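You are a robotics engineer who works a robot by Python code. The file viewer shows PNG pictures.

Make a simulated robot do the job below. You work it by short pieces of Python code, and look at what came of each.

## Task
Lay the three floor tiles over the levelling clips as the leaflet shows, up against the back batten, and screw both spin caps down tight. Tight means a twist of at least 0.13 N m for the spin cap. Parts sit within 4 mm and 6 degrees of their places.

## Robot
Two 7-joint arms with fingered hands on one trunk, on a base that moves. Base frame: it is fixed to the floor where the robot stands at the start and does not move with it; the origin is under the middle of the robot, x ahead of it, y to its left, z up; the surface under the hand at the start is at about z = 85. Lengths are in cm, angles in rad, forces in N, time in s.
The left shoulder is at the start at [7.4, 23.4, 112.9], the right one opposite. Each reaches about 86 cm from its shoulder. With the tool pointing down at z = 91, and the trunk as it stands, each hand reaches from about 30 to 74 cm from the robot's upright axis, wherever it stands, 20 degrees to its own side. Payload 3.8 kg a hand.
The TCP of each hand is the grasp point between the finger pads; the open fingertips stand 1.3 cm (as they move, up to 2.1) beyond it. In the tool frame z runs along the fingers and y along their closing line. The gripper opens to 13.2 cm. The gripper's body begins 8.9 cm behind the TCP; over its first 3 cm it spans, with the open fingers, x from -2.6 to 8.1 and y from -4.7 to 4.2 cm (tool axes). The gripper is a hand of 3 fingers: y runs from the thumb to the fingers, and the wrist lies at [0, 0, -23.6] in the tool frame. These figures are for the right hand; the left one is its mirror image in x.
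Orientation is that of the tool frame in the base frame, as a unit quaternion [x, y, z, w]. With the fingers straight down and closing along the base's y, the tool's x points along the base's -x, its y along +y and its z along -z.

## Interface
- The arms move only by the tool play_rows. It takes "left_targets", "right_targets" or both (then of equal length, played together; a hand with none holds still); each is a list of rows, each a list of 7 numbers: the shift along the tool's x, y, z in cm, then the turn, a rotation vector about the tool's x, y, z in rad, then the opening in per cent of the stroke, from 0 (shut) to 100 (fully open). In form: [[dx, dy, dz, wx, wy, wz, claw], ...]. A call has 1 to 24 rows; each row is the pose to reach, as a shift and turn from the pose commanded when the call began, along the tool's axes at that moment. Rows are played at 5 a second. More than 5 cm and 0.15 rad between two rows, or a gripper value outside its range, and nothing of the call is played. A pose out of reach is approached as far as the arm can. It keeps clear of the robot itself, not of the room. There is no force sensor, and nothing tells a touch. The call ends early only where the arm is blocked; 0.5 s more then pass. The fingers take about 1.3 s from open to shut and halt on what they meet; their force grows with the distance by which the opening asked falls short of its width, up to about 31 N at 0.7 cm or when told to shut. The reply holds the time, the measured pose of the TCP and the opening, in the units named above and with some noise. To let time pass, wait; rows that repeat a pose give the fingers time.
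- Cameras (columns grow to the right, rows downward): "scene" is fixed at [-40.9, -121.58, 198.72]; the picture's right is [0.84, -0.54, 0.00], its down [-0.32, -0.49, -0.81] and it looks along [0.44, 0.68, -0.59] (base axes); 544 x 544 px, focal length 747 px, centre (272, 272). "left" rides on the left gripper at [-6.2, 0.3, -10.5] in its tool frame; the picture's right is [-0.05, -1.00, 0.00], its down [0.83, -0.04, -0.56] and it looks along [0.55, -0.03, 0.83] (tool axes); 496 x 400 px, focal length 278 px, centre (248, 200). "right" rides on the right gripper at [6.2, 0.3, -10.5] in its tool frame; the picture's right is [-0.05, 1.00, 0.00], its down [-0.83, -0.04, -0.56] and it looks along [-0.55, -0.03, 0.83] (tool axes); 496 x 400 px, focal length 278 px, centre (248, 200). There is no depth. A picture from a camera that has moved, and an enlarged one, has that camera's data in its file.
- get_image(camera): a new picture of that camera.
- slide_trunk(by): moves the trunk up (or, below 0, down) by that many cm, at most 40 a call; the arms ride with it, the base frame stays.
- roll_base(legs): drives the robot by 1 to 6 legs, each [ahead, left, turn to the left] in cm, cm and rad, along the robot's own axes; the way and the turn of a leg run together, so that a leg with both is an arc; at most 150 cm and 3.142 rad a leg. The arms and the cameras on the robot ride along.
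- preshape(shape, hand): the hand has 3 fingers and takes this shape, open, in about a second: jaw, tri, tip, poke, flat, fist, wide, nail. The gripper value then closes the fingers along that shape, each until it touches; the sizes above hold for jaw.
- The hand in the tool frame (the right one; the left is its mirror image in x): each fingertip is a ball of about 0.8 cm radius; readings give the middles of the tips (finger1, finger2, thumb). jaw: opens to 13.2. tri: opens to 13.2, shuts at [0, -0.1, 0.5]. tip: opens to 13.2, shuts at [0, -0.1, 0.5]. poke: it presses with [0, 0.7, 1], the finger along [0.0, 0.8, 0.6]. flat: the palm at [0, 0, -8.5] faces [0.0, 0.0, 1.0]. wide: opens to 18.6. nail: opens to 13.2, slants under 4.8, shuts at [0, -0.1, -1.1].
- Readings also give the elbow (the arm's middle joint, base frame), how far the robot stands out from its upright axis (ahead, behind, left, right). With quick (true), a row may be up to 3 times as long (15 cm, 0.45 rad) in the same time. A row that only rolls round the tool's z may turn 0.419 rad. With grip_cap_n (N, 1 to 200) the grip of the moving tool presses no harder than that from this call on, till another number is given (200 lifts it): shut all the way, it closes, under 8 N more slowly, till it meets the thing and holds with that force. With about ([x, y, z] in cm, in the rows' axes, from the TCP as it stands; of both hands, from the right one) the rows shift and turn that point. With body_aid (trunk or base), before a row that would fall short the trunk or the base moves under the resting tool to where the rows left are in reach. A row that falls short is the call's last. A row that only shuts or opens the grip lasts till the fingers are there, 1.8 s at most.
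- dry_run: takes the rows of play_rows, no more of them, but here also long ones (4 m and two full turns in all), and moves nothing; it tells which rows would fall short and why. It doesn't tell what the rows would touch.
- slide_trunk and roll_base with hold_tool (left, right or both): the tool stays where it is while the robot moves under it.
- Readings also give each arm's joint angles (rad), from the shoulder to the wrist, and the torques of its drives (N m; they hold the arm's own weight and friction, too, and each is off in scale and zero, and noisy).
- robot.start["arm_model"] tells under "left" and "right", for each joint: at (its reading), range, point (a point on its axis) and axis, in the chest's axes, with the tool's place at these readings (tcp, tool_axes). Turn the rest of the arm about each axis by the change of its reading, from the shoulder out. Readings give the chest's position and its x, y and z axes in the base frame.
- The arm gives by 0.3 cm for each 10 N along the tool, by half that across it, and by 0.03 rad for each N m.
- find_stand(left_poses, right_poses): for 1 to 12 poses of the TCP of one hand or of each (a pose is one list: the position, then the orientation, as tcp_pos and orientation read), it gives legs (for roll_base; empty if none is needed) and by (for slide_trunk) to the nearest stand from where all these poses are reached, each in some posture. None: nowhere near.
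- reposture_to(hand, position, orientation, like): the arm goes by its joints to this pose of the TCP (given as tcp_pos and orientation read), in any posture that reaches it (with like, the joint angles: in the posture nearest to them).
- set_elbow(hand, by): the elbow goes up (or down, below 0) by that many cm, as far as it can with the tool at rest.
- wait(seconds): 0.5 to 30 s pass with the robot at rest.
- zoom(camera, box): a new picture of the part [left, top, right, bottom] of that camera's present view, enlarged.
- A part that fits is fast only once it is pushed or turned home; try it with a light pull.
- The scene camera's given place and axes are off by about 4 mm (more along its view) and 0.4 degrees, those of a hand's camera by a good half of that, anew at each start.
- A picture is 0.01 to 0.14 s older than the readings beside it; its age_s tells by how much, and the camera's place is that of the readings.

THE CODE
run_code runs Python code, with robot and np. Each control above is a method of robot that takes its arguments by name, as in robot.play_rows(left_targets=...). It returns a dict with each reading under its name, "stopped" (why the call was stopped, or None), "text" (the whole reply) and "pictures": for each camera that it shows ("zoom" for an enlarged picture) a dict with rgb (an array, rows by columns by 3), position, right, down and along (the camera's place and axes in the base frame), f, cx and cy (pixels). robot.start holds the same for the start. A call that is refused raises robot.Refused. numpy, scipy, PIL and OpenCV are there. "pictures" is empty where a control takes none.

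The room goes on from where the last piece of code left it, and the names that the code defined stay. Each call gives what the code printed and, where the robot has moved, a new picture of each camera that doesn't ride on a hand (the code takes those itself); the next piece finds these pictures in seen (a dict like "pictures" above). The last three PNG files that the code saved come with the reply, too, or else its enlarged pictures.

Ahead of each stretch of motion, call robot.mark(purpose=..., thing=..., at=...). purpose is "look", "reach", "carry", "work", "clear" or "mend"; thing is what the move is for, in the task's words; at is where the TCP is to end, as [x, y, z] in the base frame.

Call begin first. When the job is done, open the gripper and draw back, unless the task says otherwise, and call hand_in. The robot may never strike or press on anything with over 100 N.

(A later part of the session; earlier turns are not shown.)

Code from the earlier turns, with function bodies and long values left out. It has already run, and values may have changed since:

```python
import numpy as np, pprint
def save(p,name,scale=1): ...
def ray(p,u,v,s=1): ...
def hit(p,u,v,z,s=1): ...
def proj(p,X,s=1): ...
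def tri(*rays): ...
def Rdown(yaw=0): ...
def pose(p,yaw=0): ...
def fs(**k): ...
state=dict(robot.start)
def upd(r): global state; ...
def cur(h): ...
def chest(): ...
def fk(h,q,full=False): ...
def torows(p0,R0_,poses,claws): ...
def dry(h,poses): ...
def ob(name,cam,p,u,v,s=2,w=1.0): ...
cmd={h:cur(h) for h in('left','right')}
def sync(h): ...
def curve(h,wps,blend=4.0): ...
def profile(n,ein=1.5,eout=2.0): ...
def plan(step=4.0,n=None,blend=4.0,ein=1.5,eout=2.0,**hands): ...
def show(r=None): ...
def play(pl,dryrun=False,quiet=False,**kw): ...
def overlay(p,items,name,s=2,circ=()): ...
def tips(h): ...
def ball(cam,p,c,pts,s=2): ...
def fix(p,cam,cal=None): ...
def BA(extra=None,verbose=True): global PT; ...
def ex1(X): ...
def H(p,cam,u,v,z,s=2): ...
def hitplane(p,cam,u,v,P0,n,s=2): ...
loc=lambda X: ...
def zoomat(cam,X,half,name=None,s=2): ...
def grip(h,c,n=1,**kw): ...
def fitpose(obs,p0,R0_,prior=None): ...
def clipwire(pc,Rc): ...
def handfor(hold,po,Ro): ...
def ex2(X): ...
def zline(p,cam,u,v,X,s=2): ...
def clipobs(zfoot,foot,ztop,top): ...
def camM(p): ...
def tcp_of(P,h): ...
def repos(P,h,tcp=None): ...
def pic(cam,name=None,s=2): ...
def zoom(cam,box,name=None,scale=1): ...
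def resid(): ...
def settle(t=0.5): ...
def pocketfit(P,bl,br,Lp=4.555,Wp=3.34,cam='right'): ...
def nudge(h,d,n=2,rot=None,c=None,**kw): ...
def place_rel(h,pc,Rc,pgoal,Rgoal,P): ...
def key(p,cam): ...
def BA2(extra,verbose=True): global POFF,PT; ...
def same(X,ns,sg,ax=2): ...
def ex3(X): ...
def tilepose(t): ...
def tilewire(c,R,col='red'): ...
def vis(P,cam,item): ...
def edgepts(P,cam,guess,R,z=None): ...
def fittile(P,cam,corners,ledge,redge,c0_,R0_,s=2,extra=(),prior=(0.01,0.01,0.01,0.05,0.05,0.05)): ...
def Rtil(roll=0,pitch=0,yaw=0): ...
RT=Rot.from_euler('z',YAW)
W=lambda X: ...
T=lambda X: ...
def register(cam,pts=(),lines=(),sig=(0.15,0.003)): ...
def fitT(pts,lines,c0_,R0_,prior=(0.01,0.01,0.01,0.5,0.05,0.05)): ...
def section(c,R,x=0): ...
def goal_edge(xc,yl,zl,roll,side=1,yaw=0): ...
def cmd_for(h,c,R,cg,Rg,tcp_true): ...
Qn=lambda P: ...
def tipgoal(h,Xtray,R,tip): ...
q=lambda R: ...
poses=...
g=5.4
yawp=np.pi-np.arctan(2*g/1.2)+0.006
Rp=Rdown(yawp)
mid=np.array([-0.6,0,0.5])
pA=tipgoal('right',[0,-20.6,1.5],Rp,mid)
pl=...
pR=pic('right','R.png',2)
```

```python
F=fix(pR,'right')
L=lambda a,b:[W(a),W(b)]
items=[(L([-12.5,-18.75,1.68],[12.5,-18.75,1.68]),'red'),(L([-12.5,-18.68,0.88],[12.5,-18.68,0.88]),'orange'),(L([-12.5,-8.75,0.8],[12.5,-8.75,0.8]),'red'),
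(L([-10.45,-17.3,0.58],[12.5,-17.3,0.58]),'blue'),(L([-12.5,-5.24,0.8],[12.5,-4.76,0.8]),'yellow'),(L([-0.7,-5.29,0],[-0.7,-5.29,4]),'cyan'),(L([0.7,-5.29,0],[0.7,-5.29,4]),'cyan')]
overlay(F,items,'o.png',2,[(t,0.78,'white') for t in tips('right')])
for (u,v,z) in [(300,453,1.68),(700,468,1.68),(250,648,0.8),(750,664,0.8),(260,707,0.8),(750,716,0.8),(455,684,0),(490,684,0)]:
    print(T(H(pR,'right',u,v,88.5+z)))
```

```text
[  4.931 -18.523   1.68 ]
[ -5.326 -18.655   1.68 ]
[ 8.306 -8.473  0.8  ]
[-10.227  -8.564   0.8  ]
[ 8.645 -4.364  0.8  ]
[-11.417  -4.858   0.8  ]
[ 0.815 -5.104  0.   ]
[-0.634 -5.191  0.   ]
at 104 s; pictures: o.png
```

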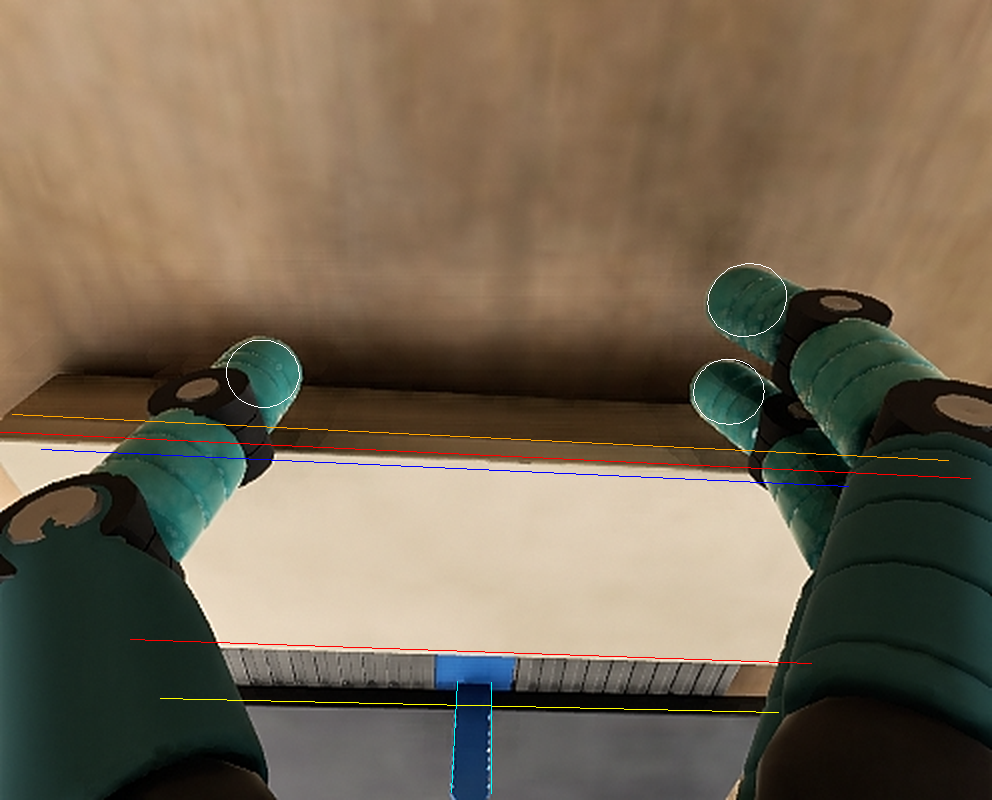

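```python
tgt=cmd['right'][0]+RT.apply([0,4.3,0.04])
robot.mark(purpose="work",thing="beige tile, pushed in over the clip's foot",at=[float(x) for x in tgt])
r=play(plan(n=7,ein=1,eout=2.5,right=[(tgt,None,70)]))
print(T(tips('right')),state['right_joint torques'])
pR=pic('right','R.png',2)
```

```text
left [18.32 31.92 98.22] err [ 0.32 -0.08  0.22] rot err [0.002 0.004 0.001] gap 5.3 q [1.611, 1.674, -0.988, 2.114, -1.295, 1.625, 0.611]
right [ 29.54 -15.55  90.52] err [-0.048 -0.054 -0.02 ] rot err [-0.003  0.003  0.002] gap 9.19 q [1.689, 0.997, -1.114, 1.7, -1.581, 1.648, 0.951]
t 105.8 chest [-19.58, -0.0, 111.88] base [-22.38, 0.08, -0.007] stopped None
[[ -5.248 -18.716   1.429]
 [ -5.486 -16.348   1.523]
 [  5.496 -16.28    1.583]] [14.83, 3.63, 6.51, -0.54, 0.05, -0.52, 0.08]
at 106 s; pictures: scene, R.png
```

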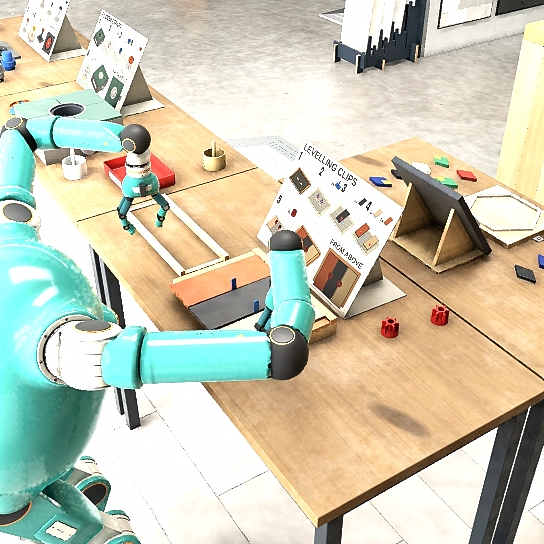

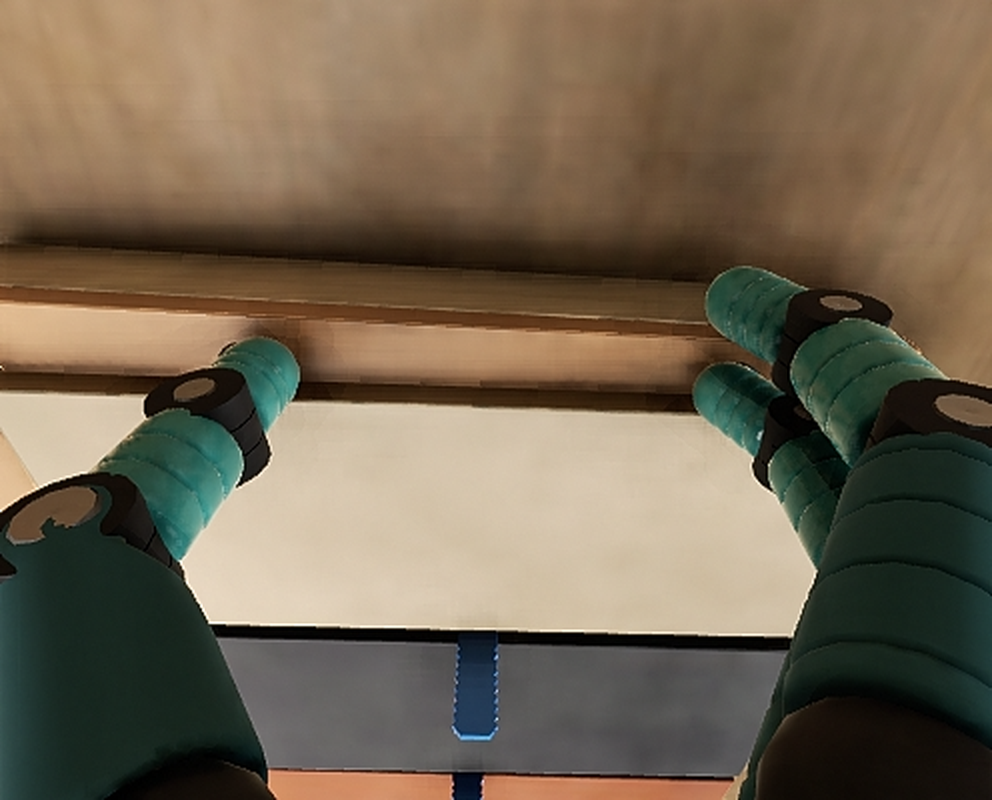

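```python
for (u,v,z) in [(50,393,1.4),(320,402,1.4),(680,412,1.4),(230,624,0.8),(477,630,0.8),(780,636,0.8),(230,640,0.8),(477,644,0.8),(780,650,0.8),(475,738,4.23),(50,374,0.58),(320,383,0.58),(680,393,0.58),(50,308,0.58),(320,319,0.58),(680,337,0.58)]:
    print(u,v,T(H(pR,'right',u,v,88.5+z)))
z=zoom('right',[190,290,290,370],'z1.png',2)
z2=zoom('right',[0,130,130,235],'z2.png',2)
```

```text
50 393 [ 10.818 -15.336   1.4  ]
320 402 [  4.338 -15.451   1.4  ]
680 412 [ -4.548 -15.669   1.4  ]
230 624 [ 8.758 -5.412  0.8  ]
477 630 [ 0.095 -5.544  0.8  ]
780 636 [-10.801  -5.791   0.8  ]
230 640 [ 8.95  -4.456  0.8  ]
477 644 [ 0.06  -4.703  0.8  ]
780 650 [-11.096  -4.944   0.8  ]
475 738 [ 0.053 -5.145  4.23 ]
50 374 [ 11.344 -15.35    0.58 ]
320 383 [  4.547 -15.478   0.58 ]
680 393 [ -4.769 -15.715   0.58 ]
50 308 [ 10.654 -17.204   0.58 ]
320 319 [  4.341 -17.292   0.58 ]
680 337 [ -4.373 -17.323   0.58 ]
at 106 s; pictures: z1.png, z2.png
```

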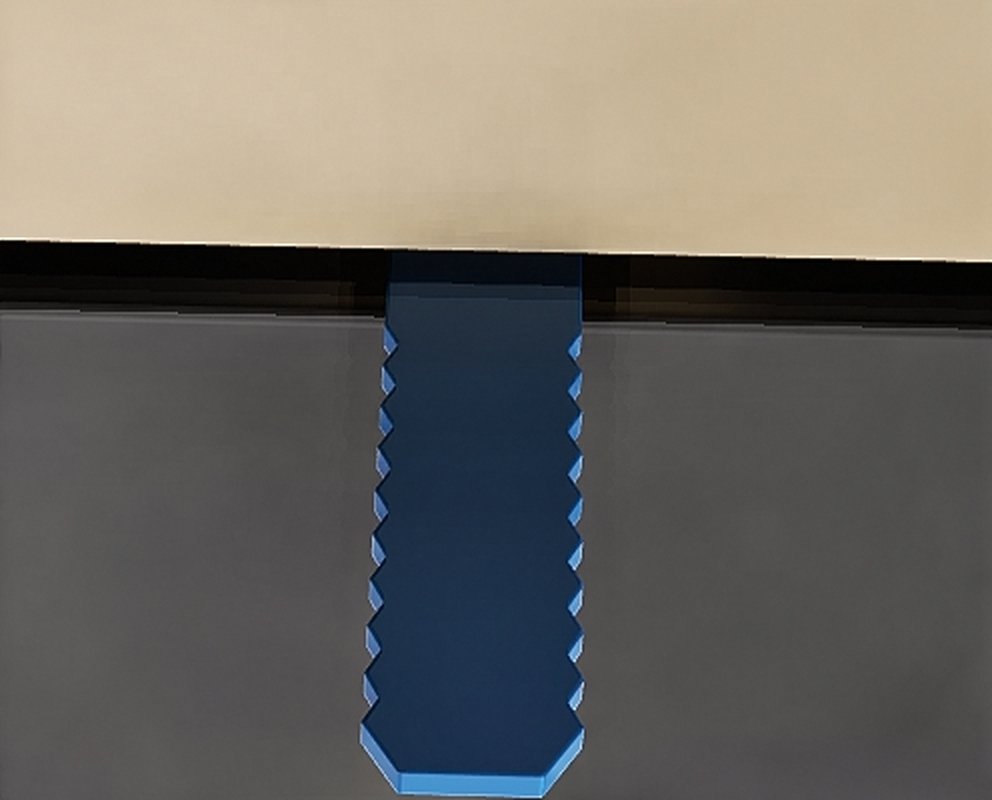

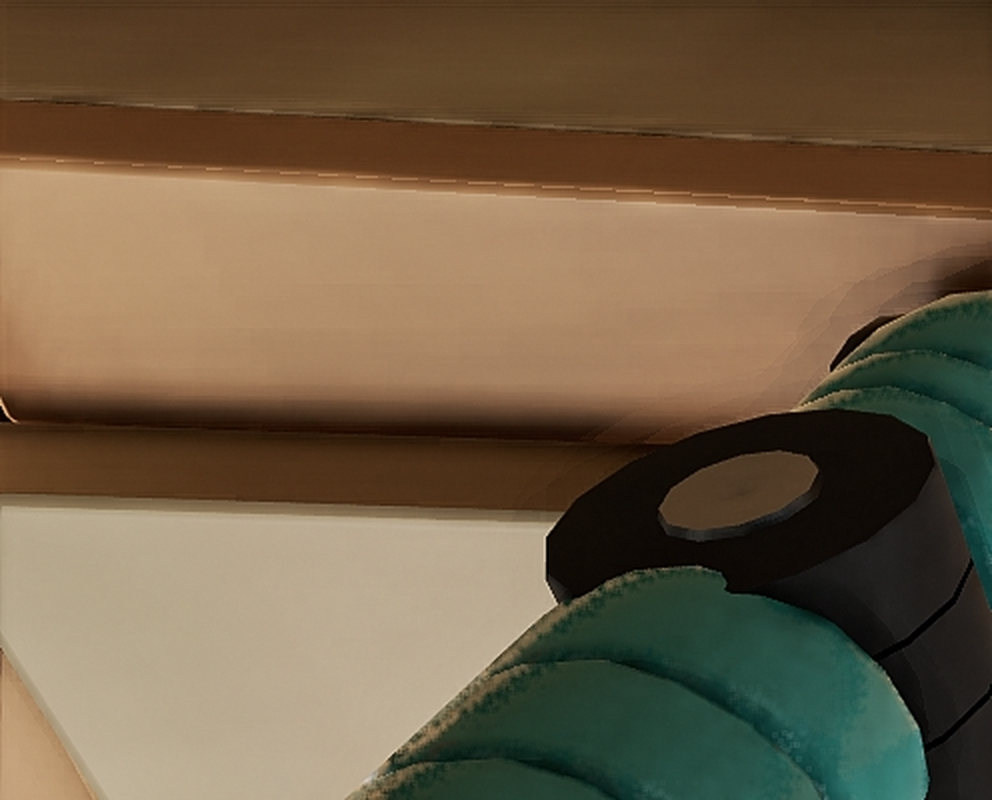

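```python
r=nudge('right',RT.apply([0,0.45,-0.03]),n=3,rot=[0,0,-0.015],c=70)
print(T(tips('right')),state['right_joint torques'])
pR=pic('right','R.png',2)
```

```text
left [18.31 31.92 98.21] err [ 0.31 -0.08  0.21] rot err [0.002 0.004 0.001] gap 5.3 q [1.611, 1.674, -0.988, 2.114, -1.295, 1.625, 0.611]
right [ 29.48 -15.26  90.42] err [-0.105 -0.214 -0.09 ] rot err [-0.     0.003  0.003] gap 9.36 q [1.691, 0.988, -1.115, 1.695, -1.583, 1.648, 0.97]
t 106.9 chest [-19.59, -0.0, 111.88] base [-22.38, 0.08, -0.007] stopped None
[[ -5.331 -18.35    1.325]
 [ -5.676 -16.083   1.486]
 [  5.569 -16.074   1.524]] [14.56, 3.19, 6.17, -0.53, 0.1, -0.57, 0.13]
at 107 s; pictures: scene, R.png
```

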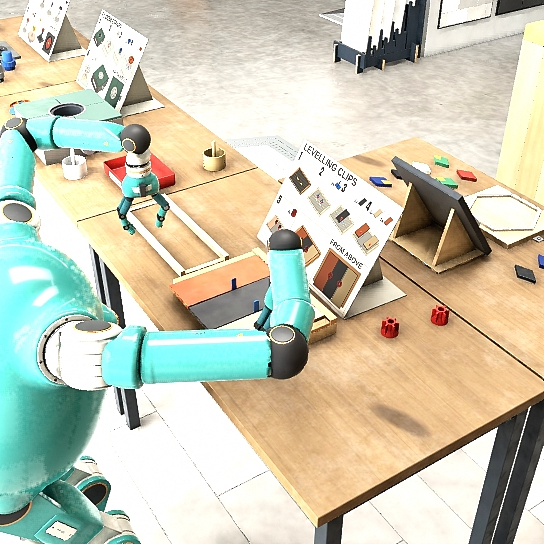

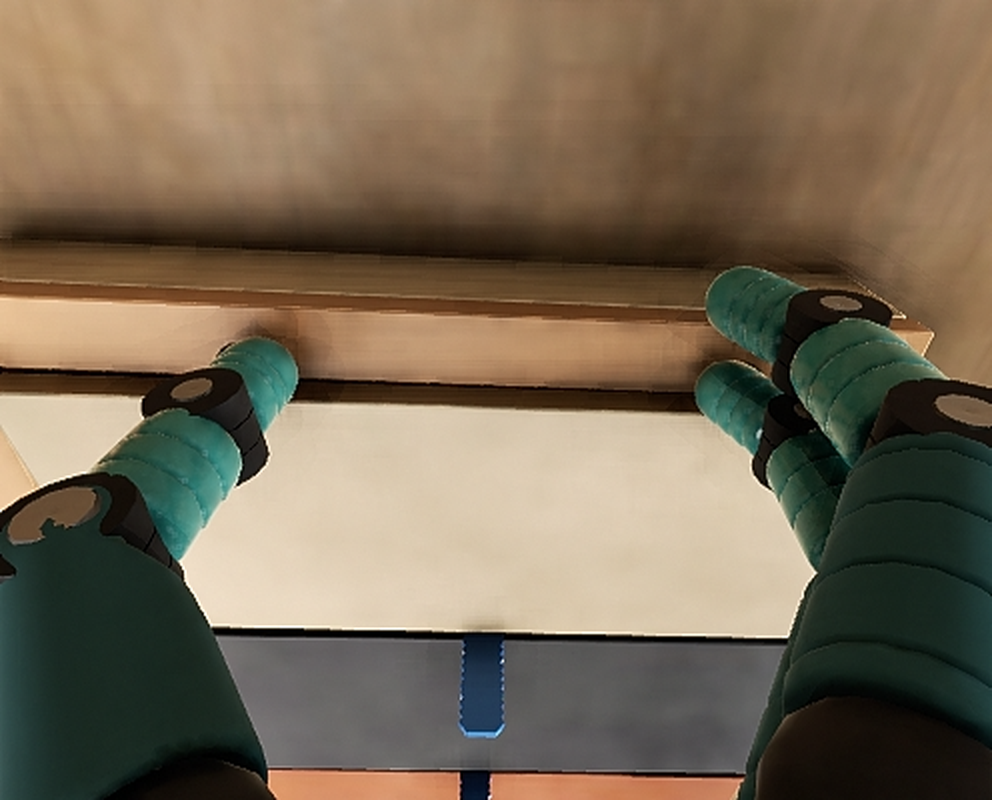

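```python
z=zoom('right',[190,290,290,370],'z1.png',2)
z2=zoom('right',[0,130,130,235],'z2.png',2)
z3=zoom('right',[240,130,370,235],'z3.png',2)
```

```text
at 107 s; pictures: z1.png, z2.png, z3.png
```

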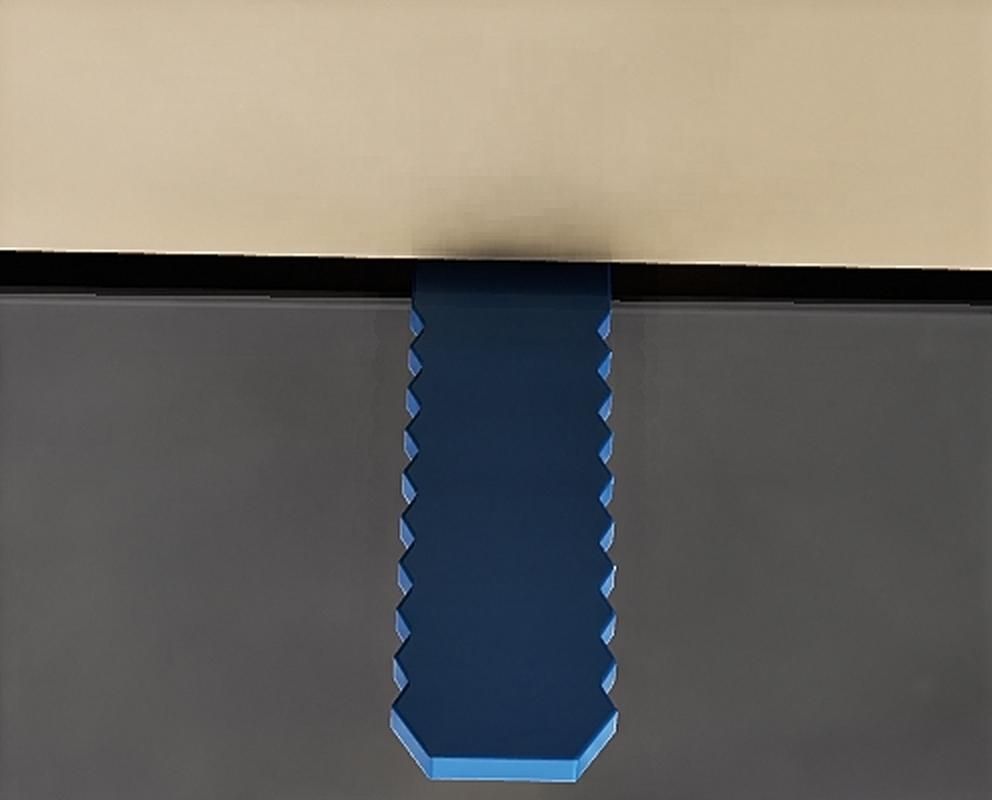

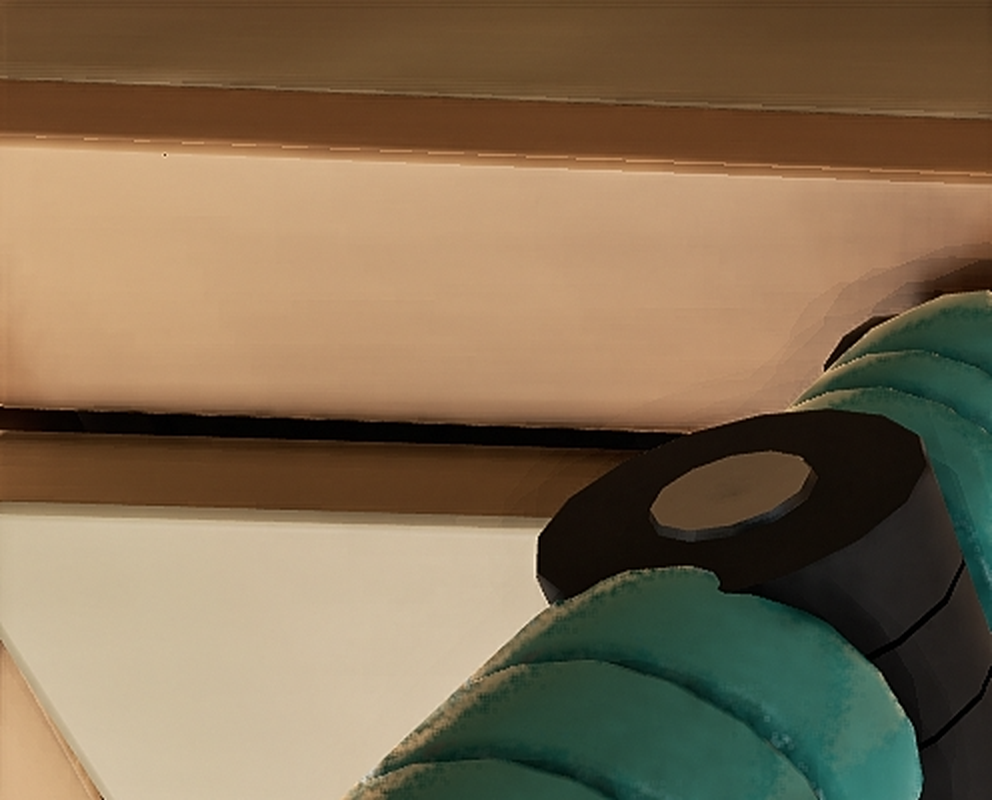

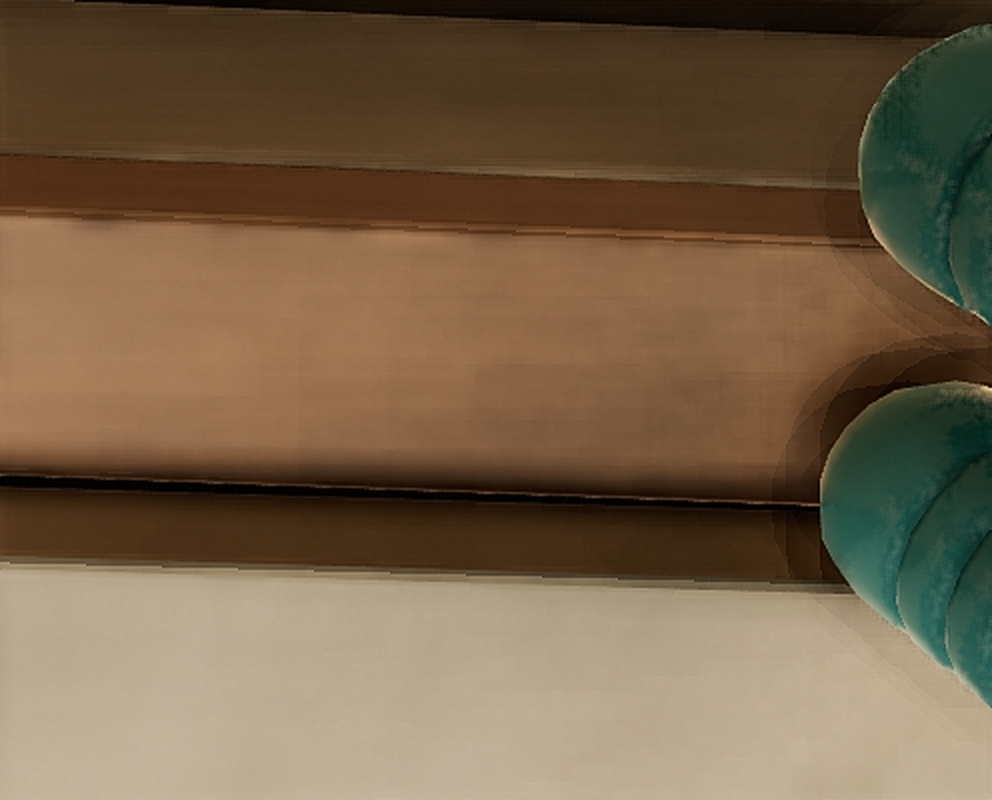

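```python
r=nudge('right',RT.apply([0,0.1,0.0]),n=2,rot=[0,0,-0.02],c=70)
print(T(tips('right')),state['right_joint torques'])
pR=pic('right','R.png',2)
z3=zoom('right',[240,130,370,235],'z3.png',2)
```

```text
left [18.32 31.93 98.21] err [ 0.32 -0.07  0.21] rot err [0.002 0.004 0.001] gap 5.3 q [1.611, 1.674, -0.988, 2.114, -1.295, 1.625, 0.611]
right [ 29.66 -15.12  90.4 ] err [ 0.076 -0.174 -0.11 ] rot err [-0.001  0.001 -0.001] gap 9.35 q [1.691, 0.983, -1.115, 1.691, -1.583, 1.648, 0.993]
t 107.6 chest [-19.58, 0.02, 111.88] base [-22.38, 0.08, -0.007] stopped None
[[ -5.188 -18.084   1.3  ]
 [ -5.373 -15.751   1.476]
 [  5.762 -16.071   1.512]] [14.99, 4.39, 6.2, -0.71, -0.14, -0.27, 0.22]
at 108 s; pictures: scene, R.png, z3.png
```

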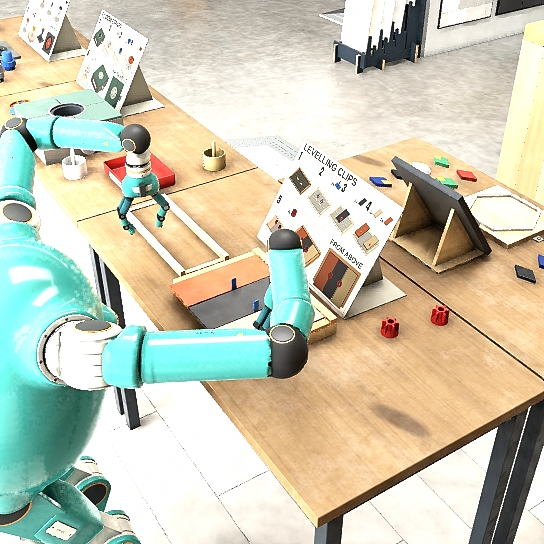

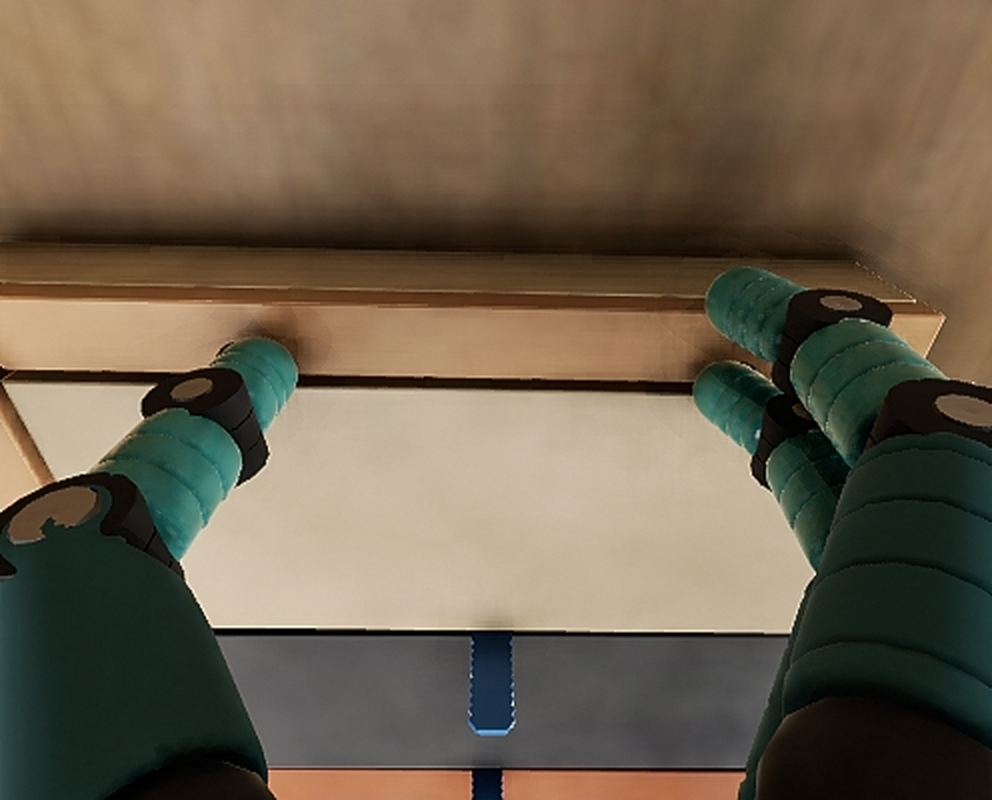

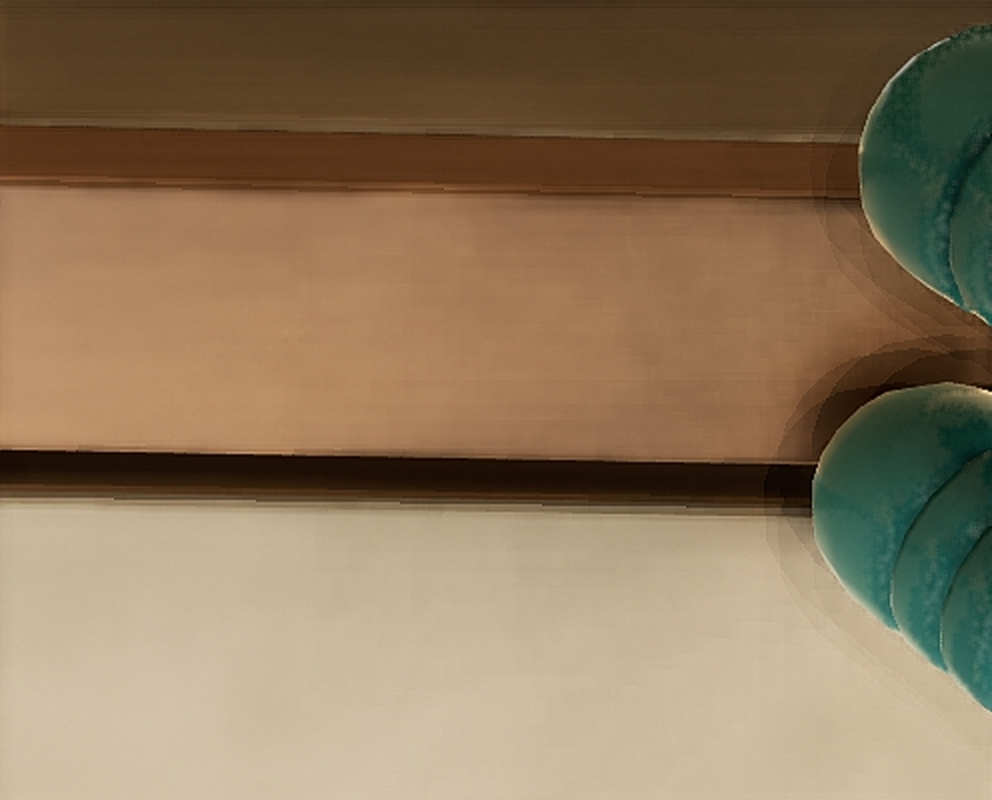

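```python
z1=zoom('right',[0,165,83,265],'z1.png',2)
z2=zoom('left',[245,245,365,400],'z2.png',2)
z3=zoom('scene',[165,245,345,365],'z3.png',2)
```

```text
at 108 s; pictures: z1.png, z2.png, z3.png
```

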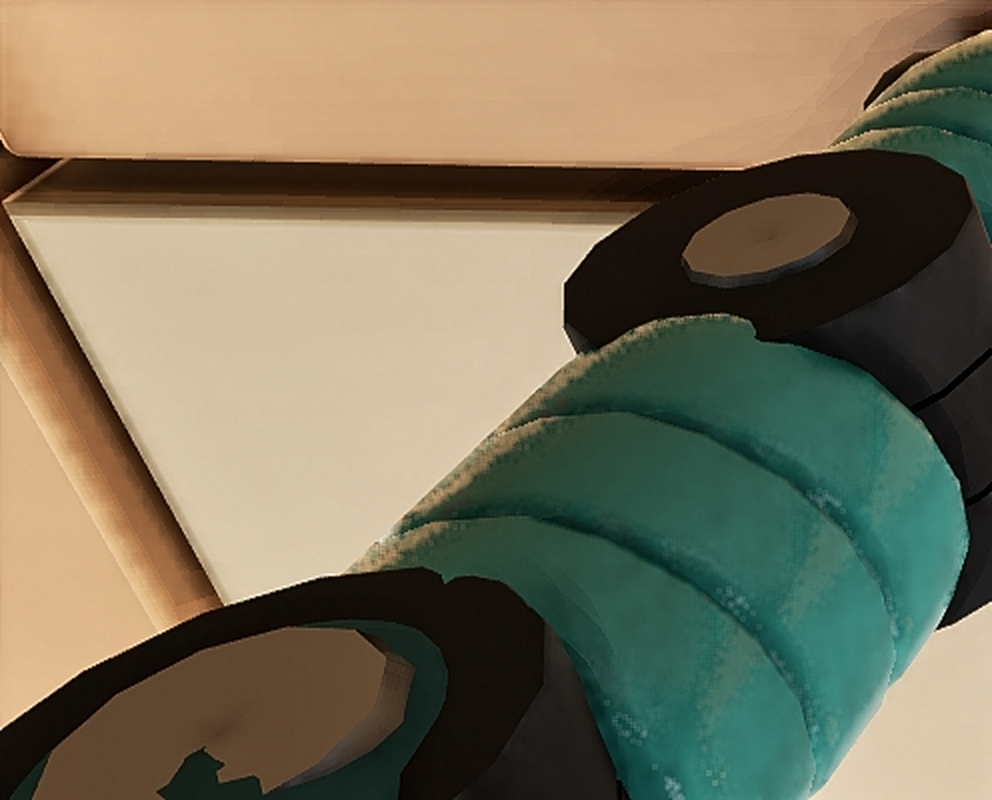

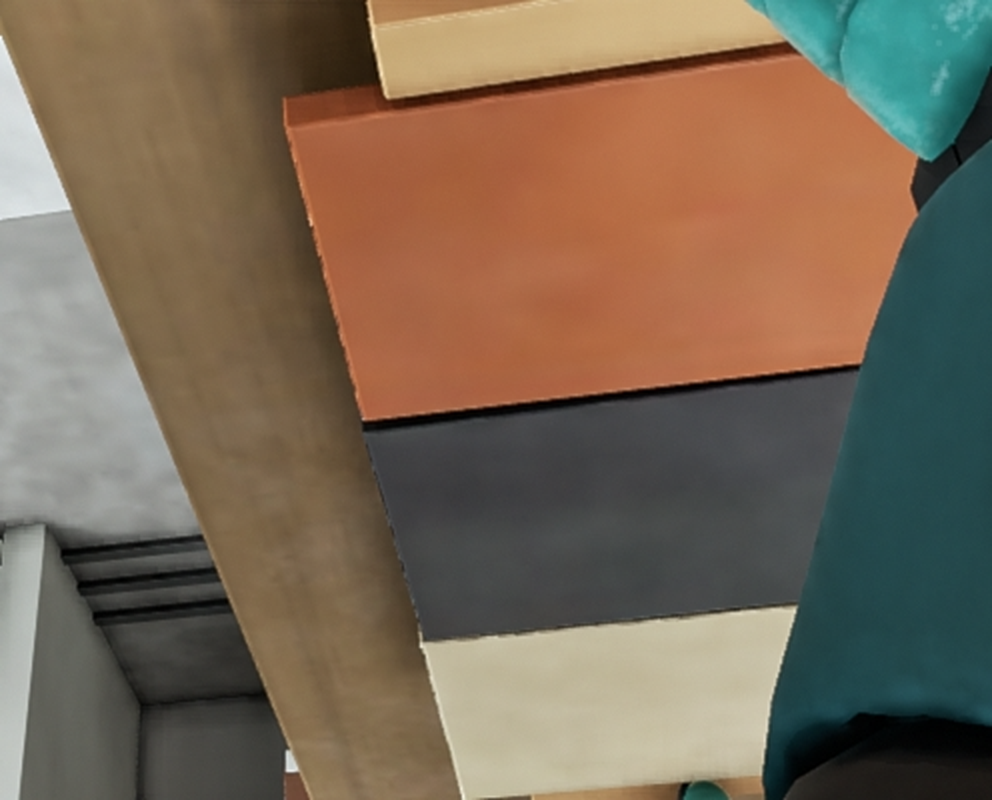

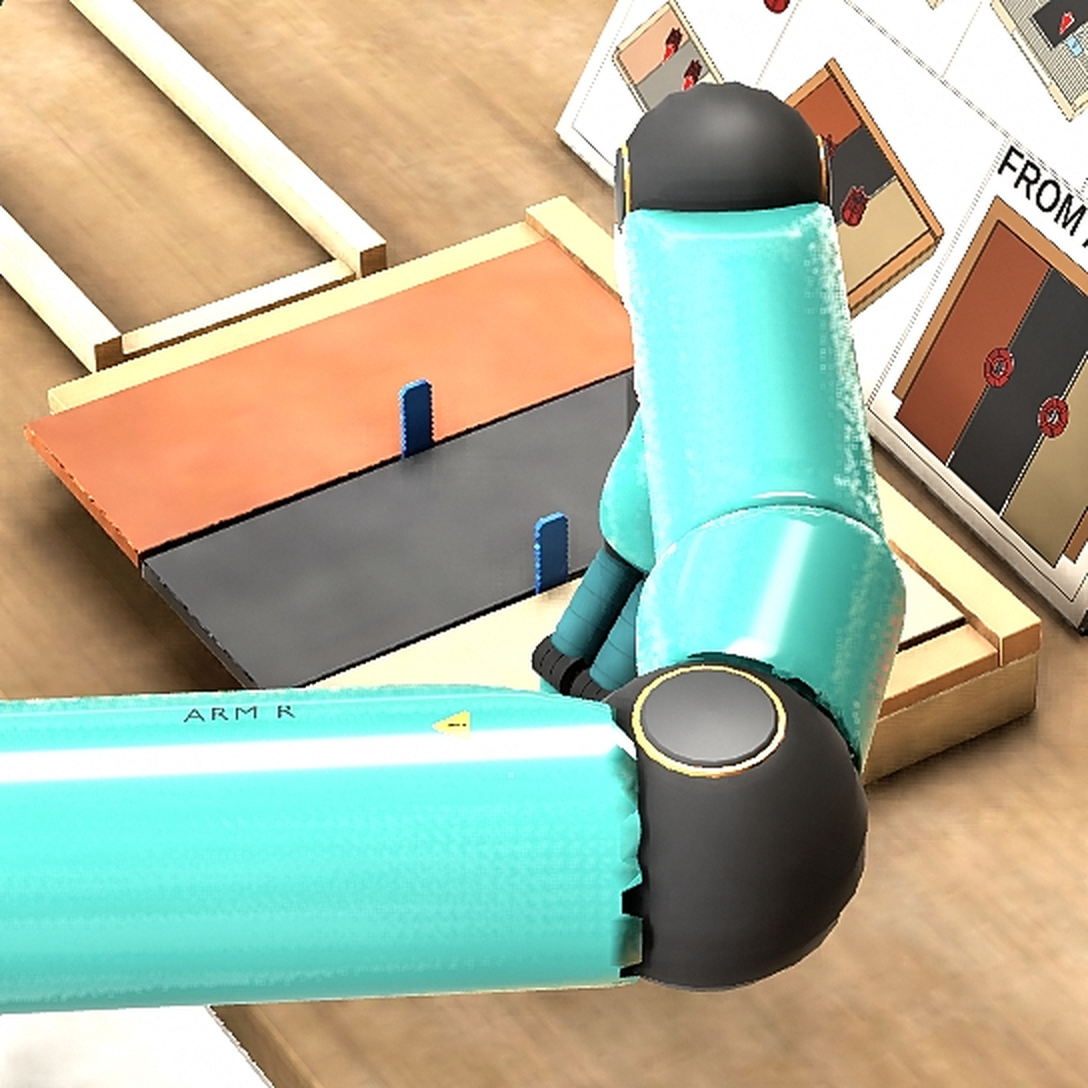

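```python
for (u,v) in [(286,127),(364,420),(366,432),(420,638),(423,643),(464,798)]:
    print(T(H(z2,'left',u,v,89.3)))
print()
for (u,v,z) in [(7,203,0.8),(120,415,0.8),(222,603,0.8),(0,345,1.17),(160,625,1.17)]:
    print(T(H(z1,'right',u,v,88.5+z)))
print()
for (u,v,z) in [(962,620,0.8),(890,560,0.8),(1002,636,1.17),(893,545,1.17),(545,240,0.8),(630,312,0.8),(527,208,1.17),(620,288,1.17),(25,425,.8),(137,553,.8),(143,560,.8)]:
    print(T(H(z3,'scene',u,v,88.5+z)))
z4=zoom('scene',[300,310,345,365],'z4.png',2)
z5=zoom('right',[0,175,42,235],'z5.png',2)
```

```text
[-12.42   15.195   0.8  ]
[-12.451   5.14    0.8  ]
[-12.48   4.65   0.8 ]
[-12.538  -5.311   0.8  ]
[-12.494  -5.602   0.8  ]
[-12.535 -15.582   0.8  ]

[ 12.463 -15.301   0.8  ]
[ 12.482 -13.656   0.8  ]
[ 12.489 -12.004   0.8  ]
[ 12.614 -14.481   1.17 ]
[ 12.616 -12.132   1.17 ]

[ 12.228 -15.321   0.8  ]
[ 12.041 -10.798   0.8  ]
[ 12.663 -17.285   1.17 ]
[ 12.404 -10.466   1.17 ]
[12.331 15.348  0.8  ]
[12.521  8.842  0.8  ]
[12.684 17.399  1.17 ]
[12.829 10.11   1.17 ]
[-12.434  15.398   0.8  ]
[-12.485   5.465   0.8  ]
[-12.492   4.946   0.8  ]
at 108 s; pictures: z4.png, z5.png
```

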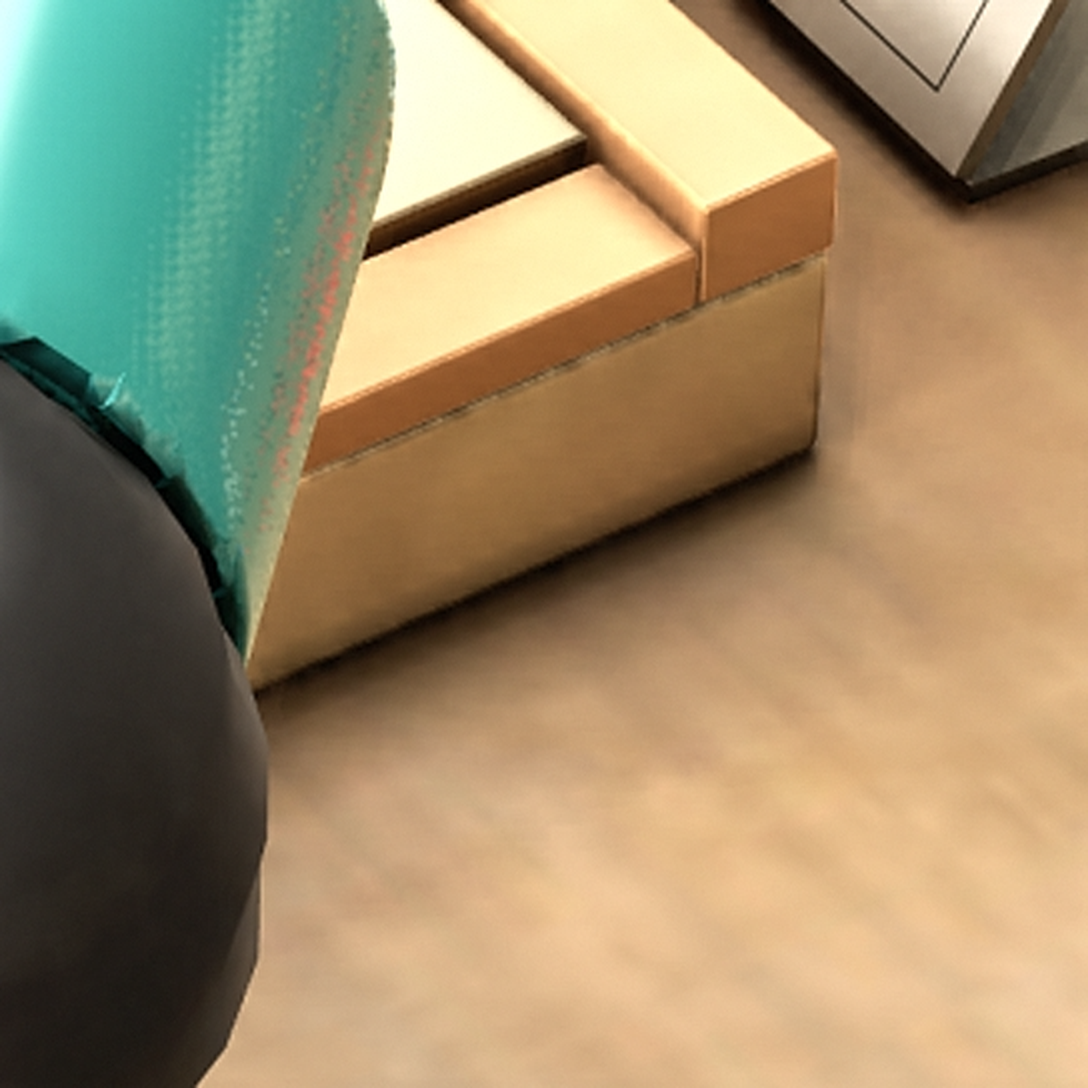

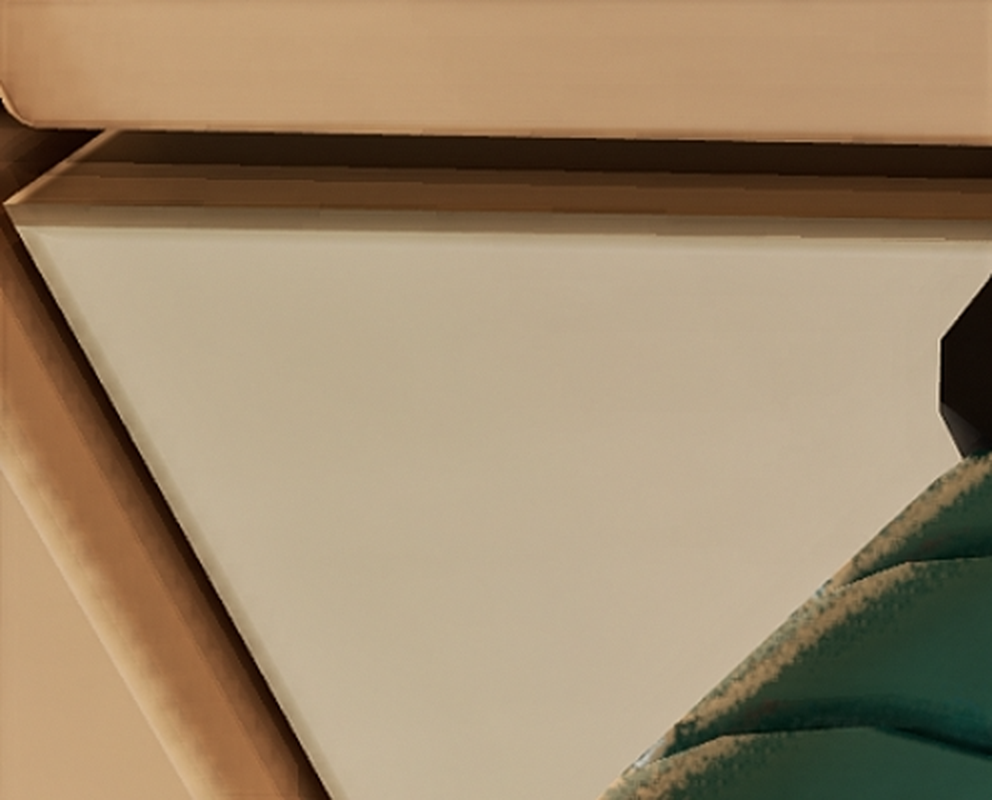

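```python
def fs(poses,d):
    P=[[float(x) for x in list(np.array(p)-d)+list(Rdown(np.radians(y)).as_quat())] for p,y in poses]
    return robot.find_stand(right_poses=P)['text'].replace('\n',' ')
for dx in (16,18,20,22):
    d=np.array([dx,0,0.])
    print(dx,'cap2',fs([([67.49,-25.35,87.3],300),([67.49,-25.35,96],300)],d),'| stemL',fs([([29.45,6.56,91],350),([29.45,6.56,91],180),([29.45,6.56,97],60)],d),'| stemR',fs([([29.5,-3.76,91],330),([29.5,-3.76,91],180),([29.5,-3.76,97],60)],d))
print(state['stands out'],state['chest axes'])
zc=zoom('scene',[375,295,460,345],'zc.png',2)
```

```text
16 cap2 legs: [[22.5, 0.0, 0.0]] by: 0.0 | stemL legs: [] by: 0.0 | stemR legs: [] by: 0.0
18 cap2 legs: [[15.0, 0.0, 0.0]] by: 0.0 | stemL legs: [] by: 0.0 | stemR legs: [] by: 0.0
20 cap2 legs: [[15.0, 0.0, 0.0]] by: 0.0 | stemL legs: [] by: 0.0 | stemR legs: [] by: 0.0
22 cap2 legs: [[15.0, 0.0, 0.0]] by: 0.0 | stemL legs: [] by: 0.0 | stemR legs: [] by: 0.0
[59.7, 28.0, 60.0, 46.4] [[0.9311, -0.0014, -0.3648], [0.0015, 1.0, 0.0], [0.3648, -0.0006, 0.9311]]
at 108 s; pictures: scene, zc.png
```

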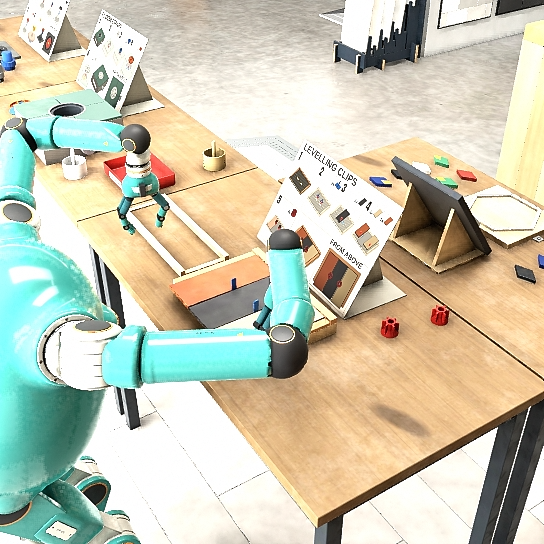

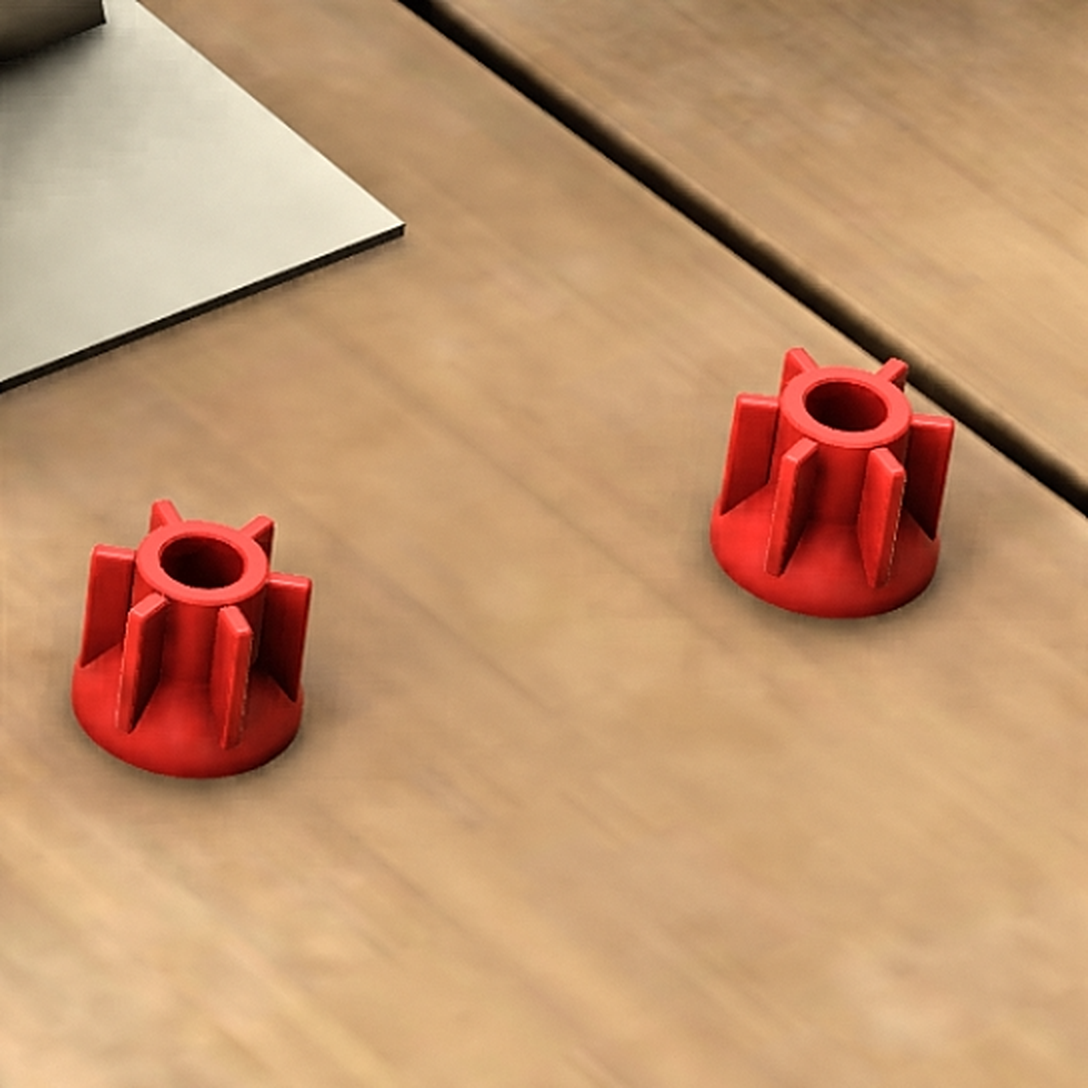

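```python
zt=88.5
for name,c,fins in [('cap1',(203,562),[(164,503),(266,518),(310,580),(243,628),(138,611),(92,548)]),('cap2',(846,405),[(795,350),(901,361),(953,421),(896,470),(789,457),(738,397)])]:
    C=H(zc,'scene',*c,88.55);print(name,C)
    for f in fins:
        X=H(zc,'scene',*f,88.4)-C;print('  ',round(np.hypot(*X[:2]),2),round(np.degrees(np.arctan2(X[1],X[0])),1))
for d in [(18,0),(20,0),(22,0),(20,-5),(22,-5)]:
    dd=np.array([d[0],d[1],0.])
    print(d);dry('right',[(np.array([35,-25,99.]),Rdown(np.radians(200))),(np.array([67.49,-25.35,95])-dd,Rdown(np.radians(290))),(np.array([67.49,-25.35,87.3])-dd,Rdown(np.radians(290)))])
```

```text
cap1 [ 54.549 -22.535  88.55 ]
   1.93 71.3
   1.98 14.6
   1.94 -42.1
   1.76 -105.3
   1.78 -169.8
   2.01 130.8
cap2 [ 67.539 -25.357  88.55 ]
   1.93 75.6
   2.0 16.4
   1.97 -40.7
   1.84 -102.6
   1.86 -165.8
   1.95 135.0
(18, 0)
right hand would fall short: row 2, 3 (row 2: the arm is stretched; short by 2.6 cm and 0.733 rad; the last pose is in reach with the trunk moved by -10.0 cm; with body_aid the robot looks for a place from which the rows are in reach)
right fingertips at the last pose, as now bent (base frame): [[54.2, -22.3, 86.8], [55.0, -24.5, 86.9], [44.2, -27.2, 87.0]]
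(20, 0)
right hand would fall short: row 2, 3 (row 2: the arm is stretched; short by 0.4 cm and 0.105 rad; another posture of the arm reaches the last pose; with body_aid the robot looks for a place from which the rows are in reach)
right fingertips at the last pose, as now bent (base frame): [[52.2, -22.3, 86.8], [53.0, -24.5, 86.9], [42.2, -27.2, 87.0]]
(22, 0)
every row is in reach
right fingertips at the last pose, as now bent (base frame): [[50.2, -22.3, 86.8], [51.0, -24.5, 86.9], [40.2, -27.2, 87.0]]
(20, -5)
right hand would fall short: row 2, 3 (row 2: the arm is stretched; short by 0.5 cm and 0.105 rad; the last pose is in reach with the trunk moved by -5.0 cm; with body_aid the robot looks for a place from which the rows are in reach)
right fingertips at the last pose, as now bent (base frame): [[52.2, -17.3, 86.8], [53.0, -19.5, 86.9], [42.2, -22.2, 87.0]]
(22, -5)
every row is in reach
right fingertips at the last pose, as now bent (base frame): [[50.2, -17.3, 86.8], [51.0, -19.5, 86.9], [40.2, -22.2, 86.9]]
at 108 s; pictures: scene
```

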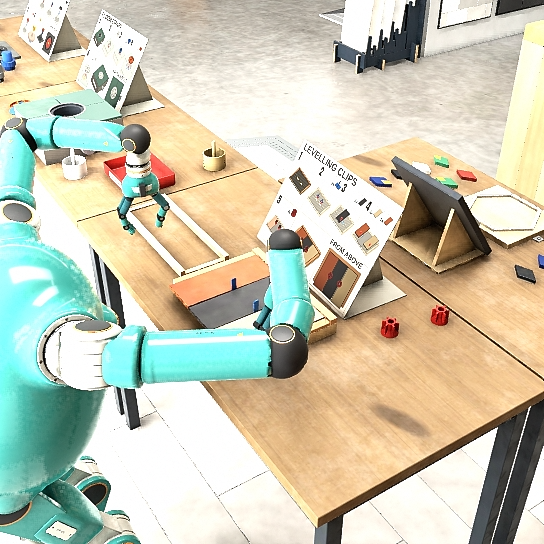

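```python
cap1=np.array([54.56,-22.52,88.55]);cap2=np.array([67.52,-25.35,88.55])
Rg=Rdown(np.radians(193.0))
pl=plan(step=4.3,ein=1.2,eout=1.5,right=[(cmd['right'][0]+[0,-1.2,2.6],None,70),(np.array([32.3,-22.4,97.]),Rg,48)])
play(pl,dryrun=True)
robot.mark(purpose="reach",thing="first spin cap",at=[54.56,-22.52,88.0])
r=play(pl,quiet=True)
r=upd(robot.roll_base(legs=[[22.2,0.1,0.0]]));sync('left');sync('right');show()
print(r['text'][:300])
pR=pic('right','R.png',2);pL=pic('left','L.png',2)
```

```text
14 rows; every row is in reach
right fingertips at the last pose, as now bent (base frame): [[34.7, -27.5, 96.3], [32.4, -28.0, 96.4], [31.1, -17.0, 96.5]]
left [39.9  32.41 98.12] err [0. 0. 0.] rot err [0. 0. 0.] gap 5.31 q [1.611, 1.679, -0.986, 2.117, -1.295, 1.623, 0.609]
right [ 54.27 -21.99  97.04] err [0. 0. 0.] rot err [0. 0. 0.] gap 6.27 q [1.749, 1.115, -1.042, 1.574, -1.51, 1.754, -0.934]
t 113.0 chest [2.32, 0.09, 111.91] base [-0.39, -0.01, 0.0] stopped None
time: 113.0
left_tcp_pos: [39.9, 32.41, 98.12]
left_orientation: [-0.611, 0.791, 0.001, 0.001]
left_finger_gap: 5.31
left_shape: jaw
left_fingertips: [[-1.25, 3.47, 0.48], [1.19, 3.42, 0.46], [-0.03, -3.51, 0.38]]
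left_joint angles: [1.611, 1.679, -0.986, 2.117, -1.295, 1.623, 0.609]
left_joint torq
at 113 s; pictures: scene, R.png, L.png
```

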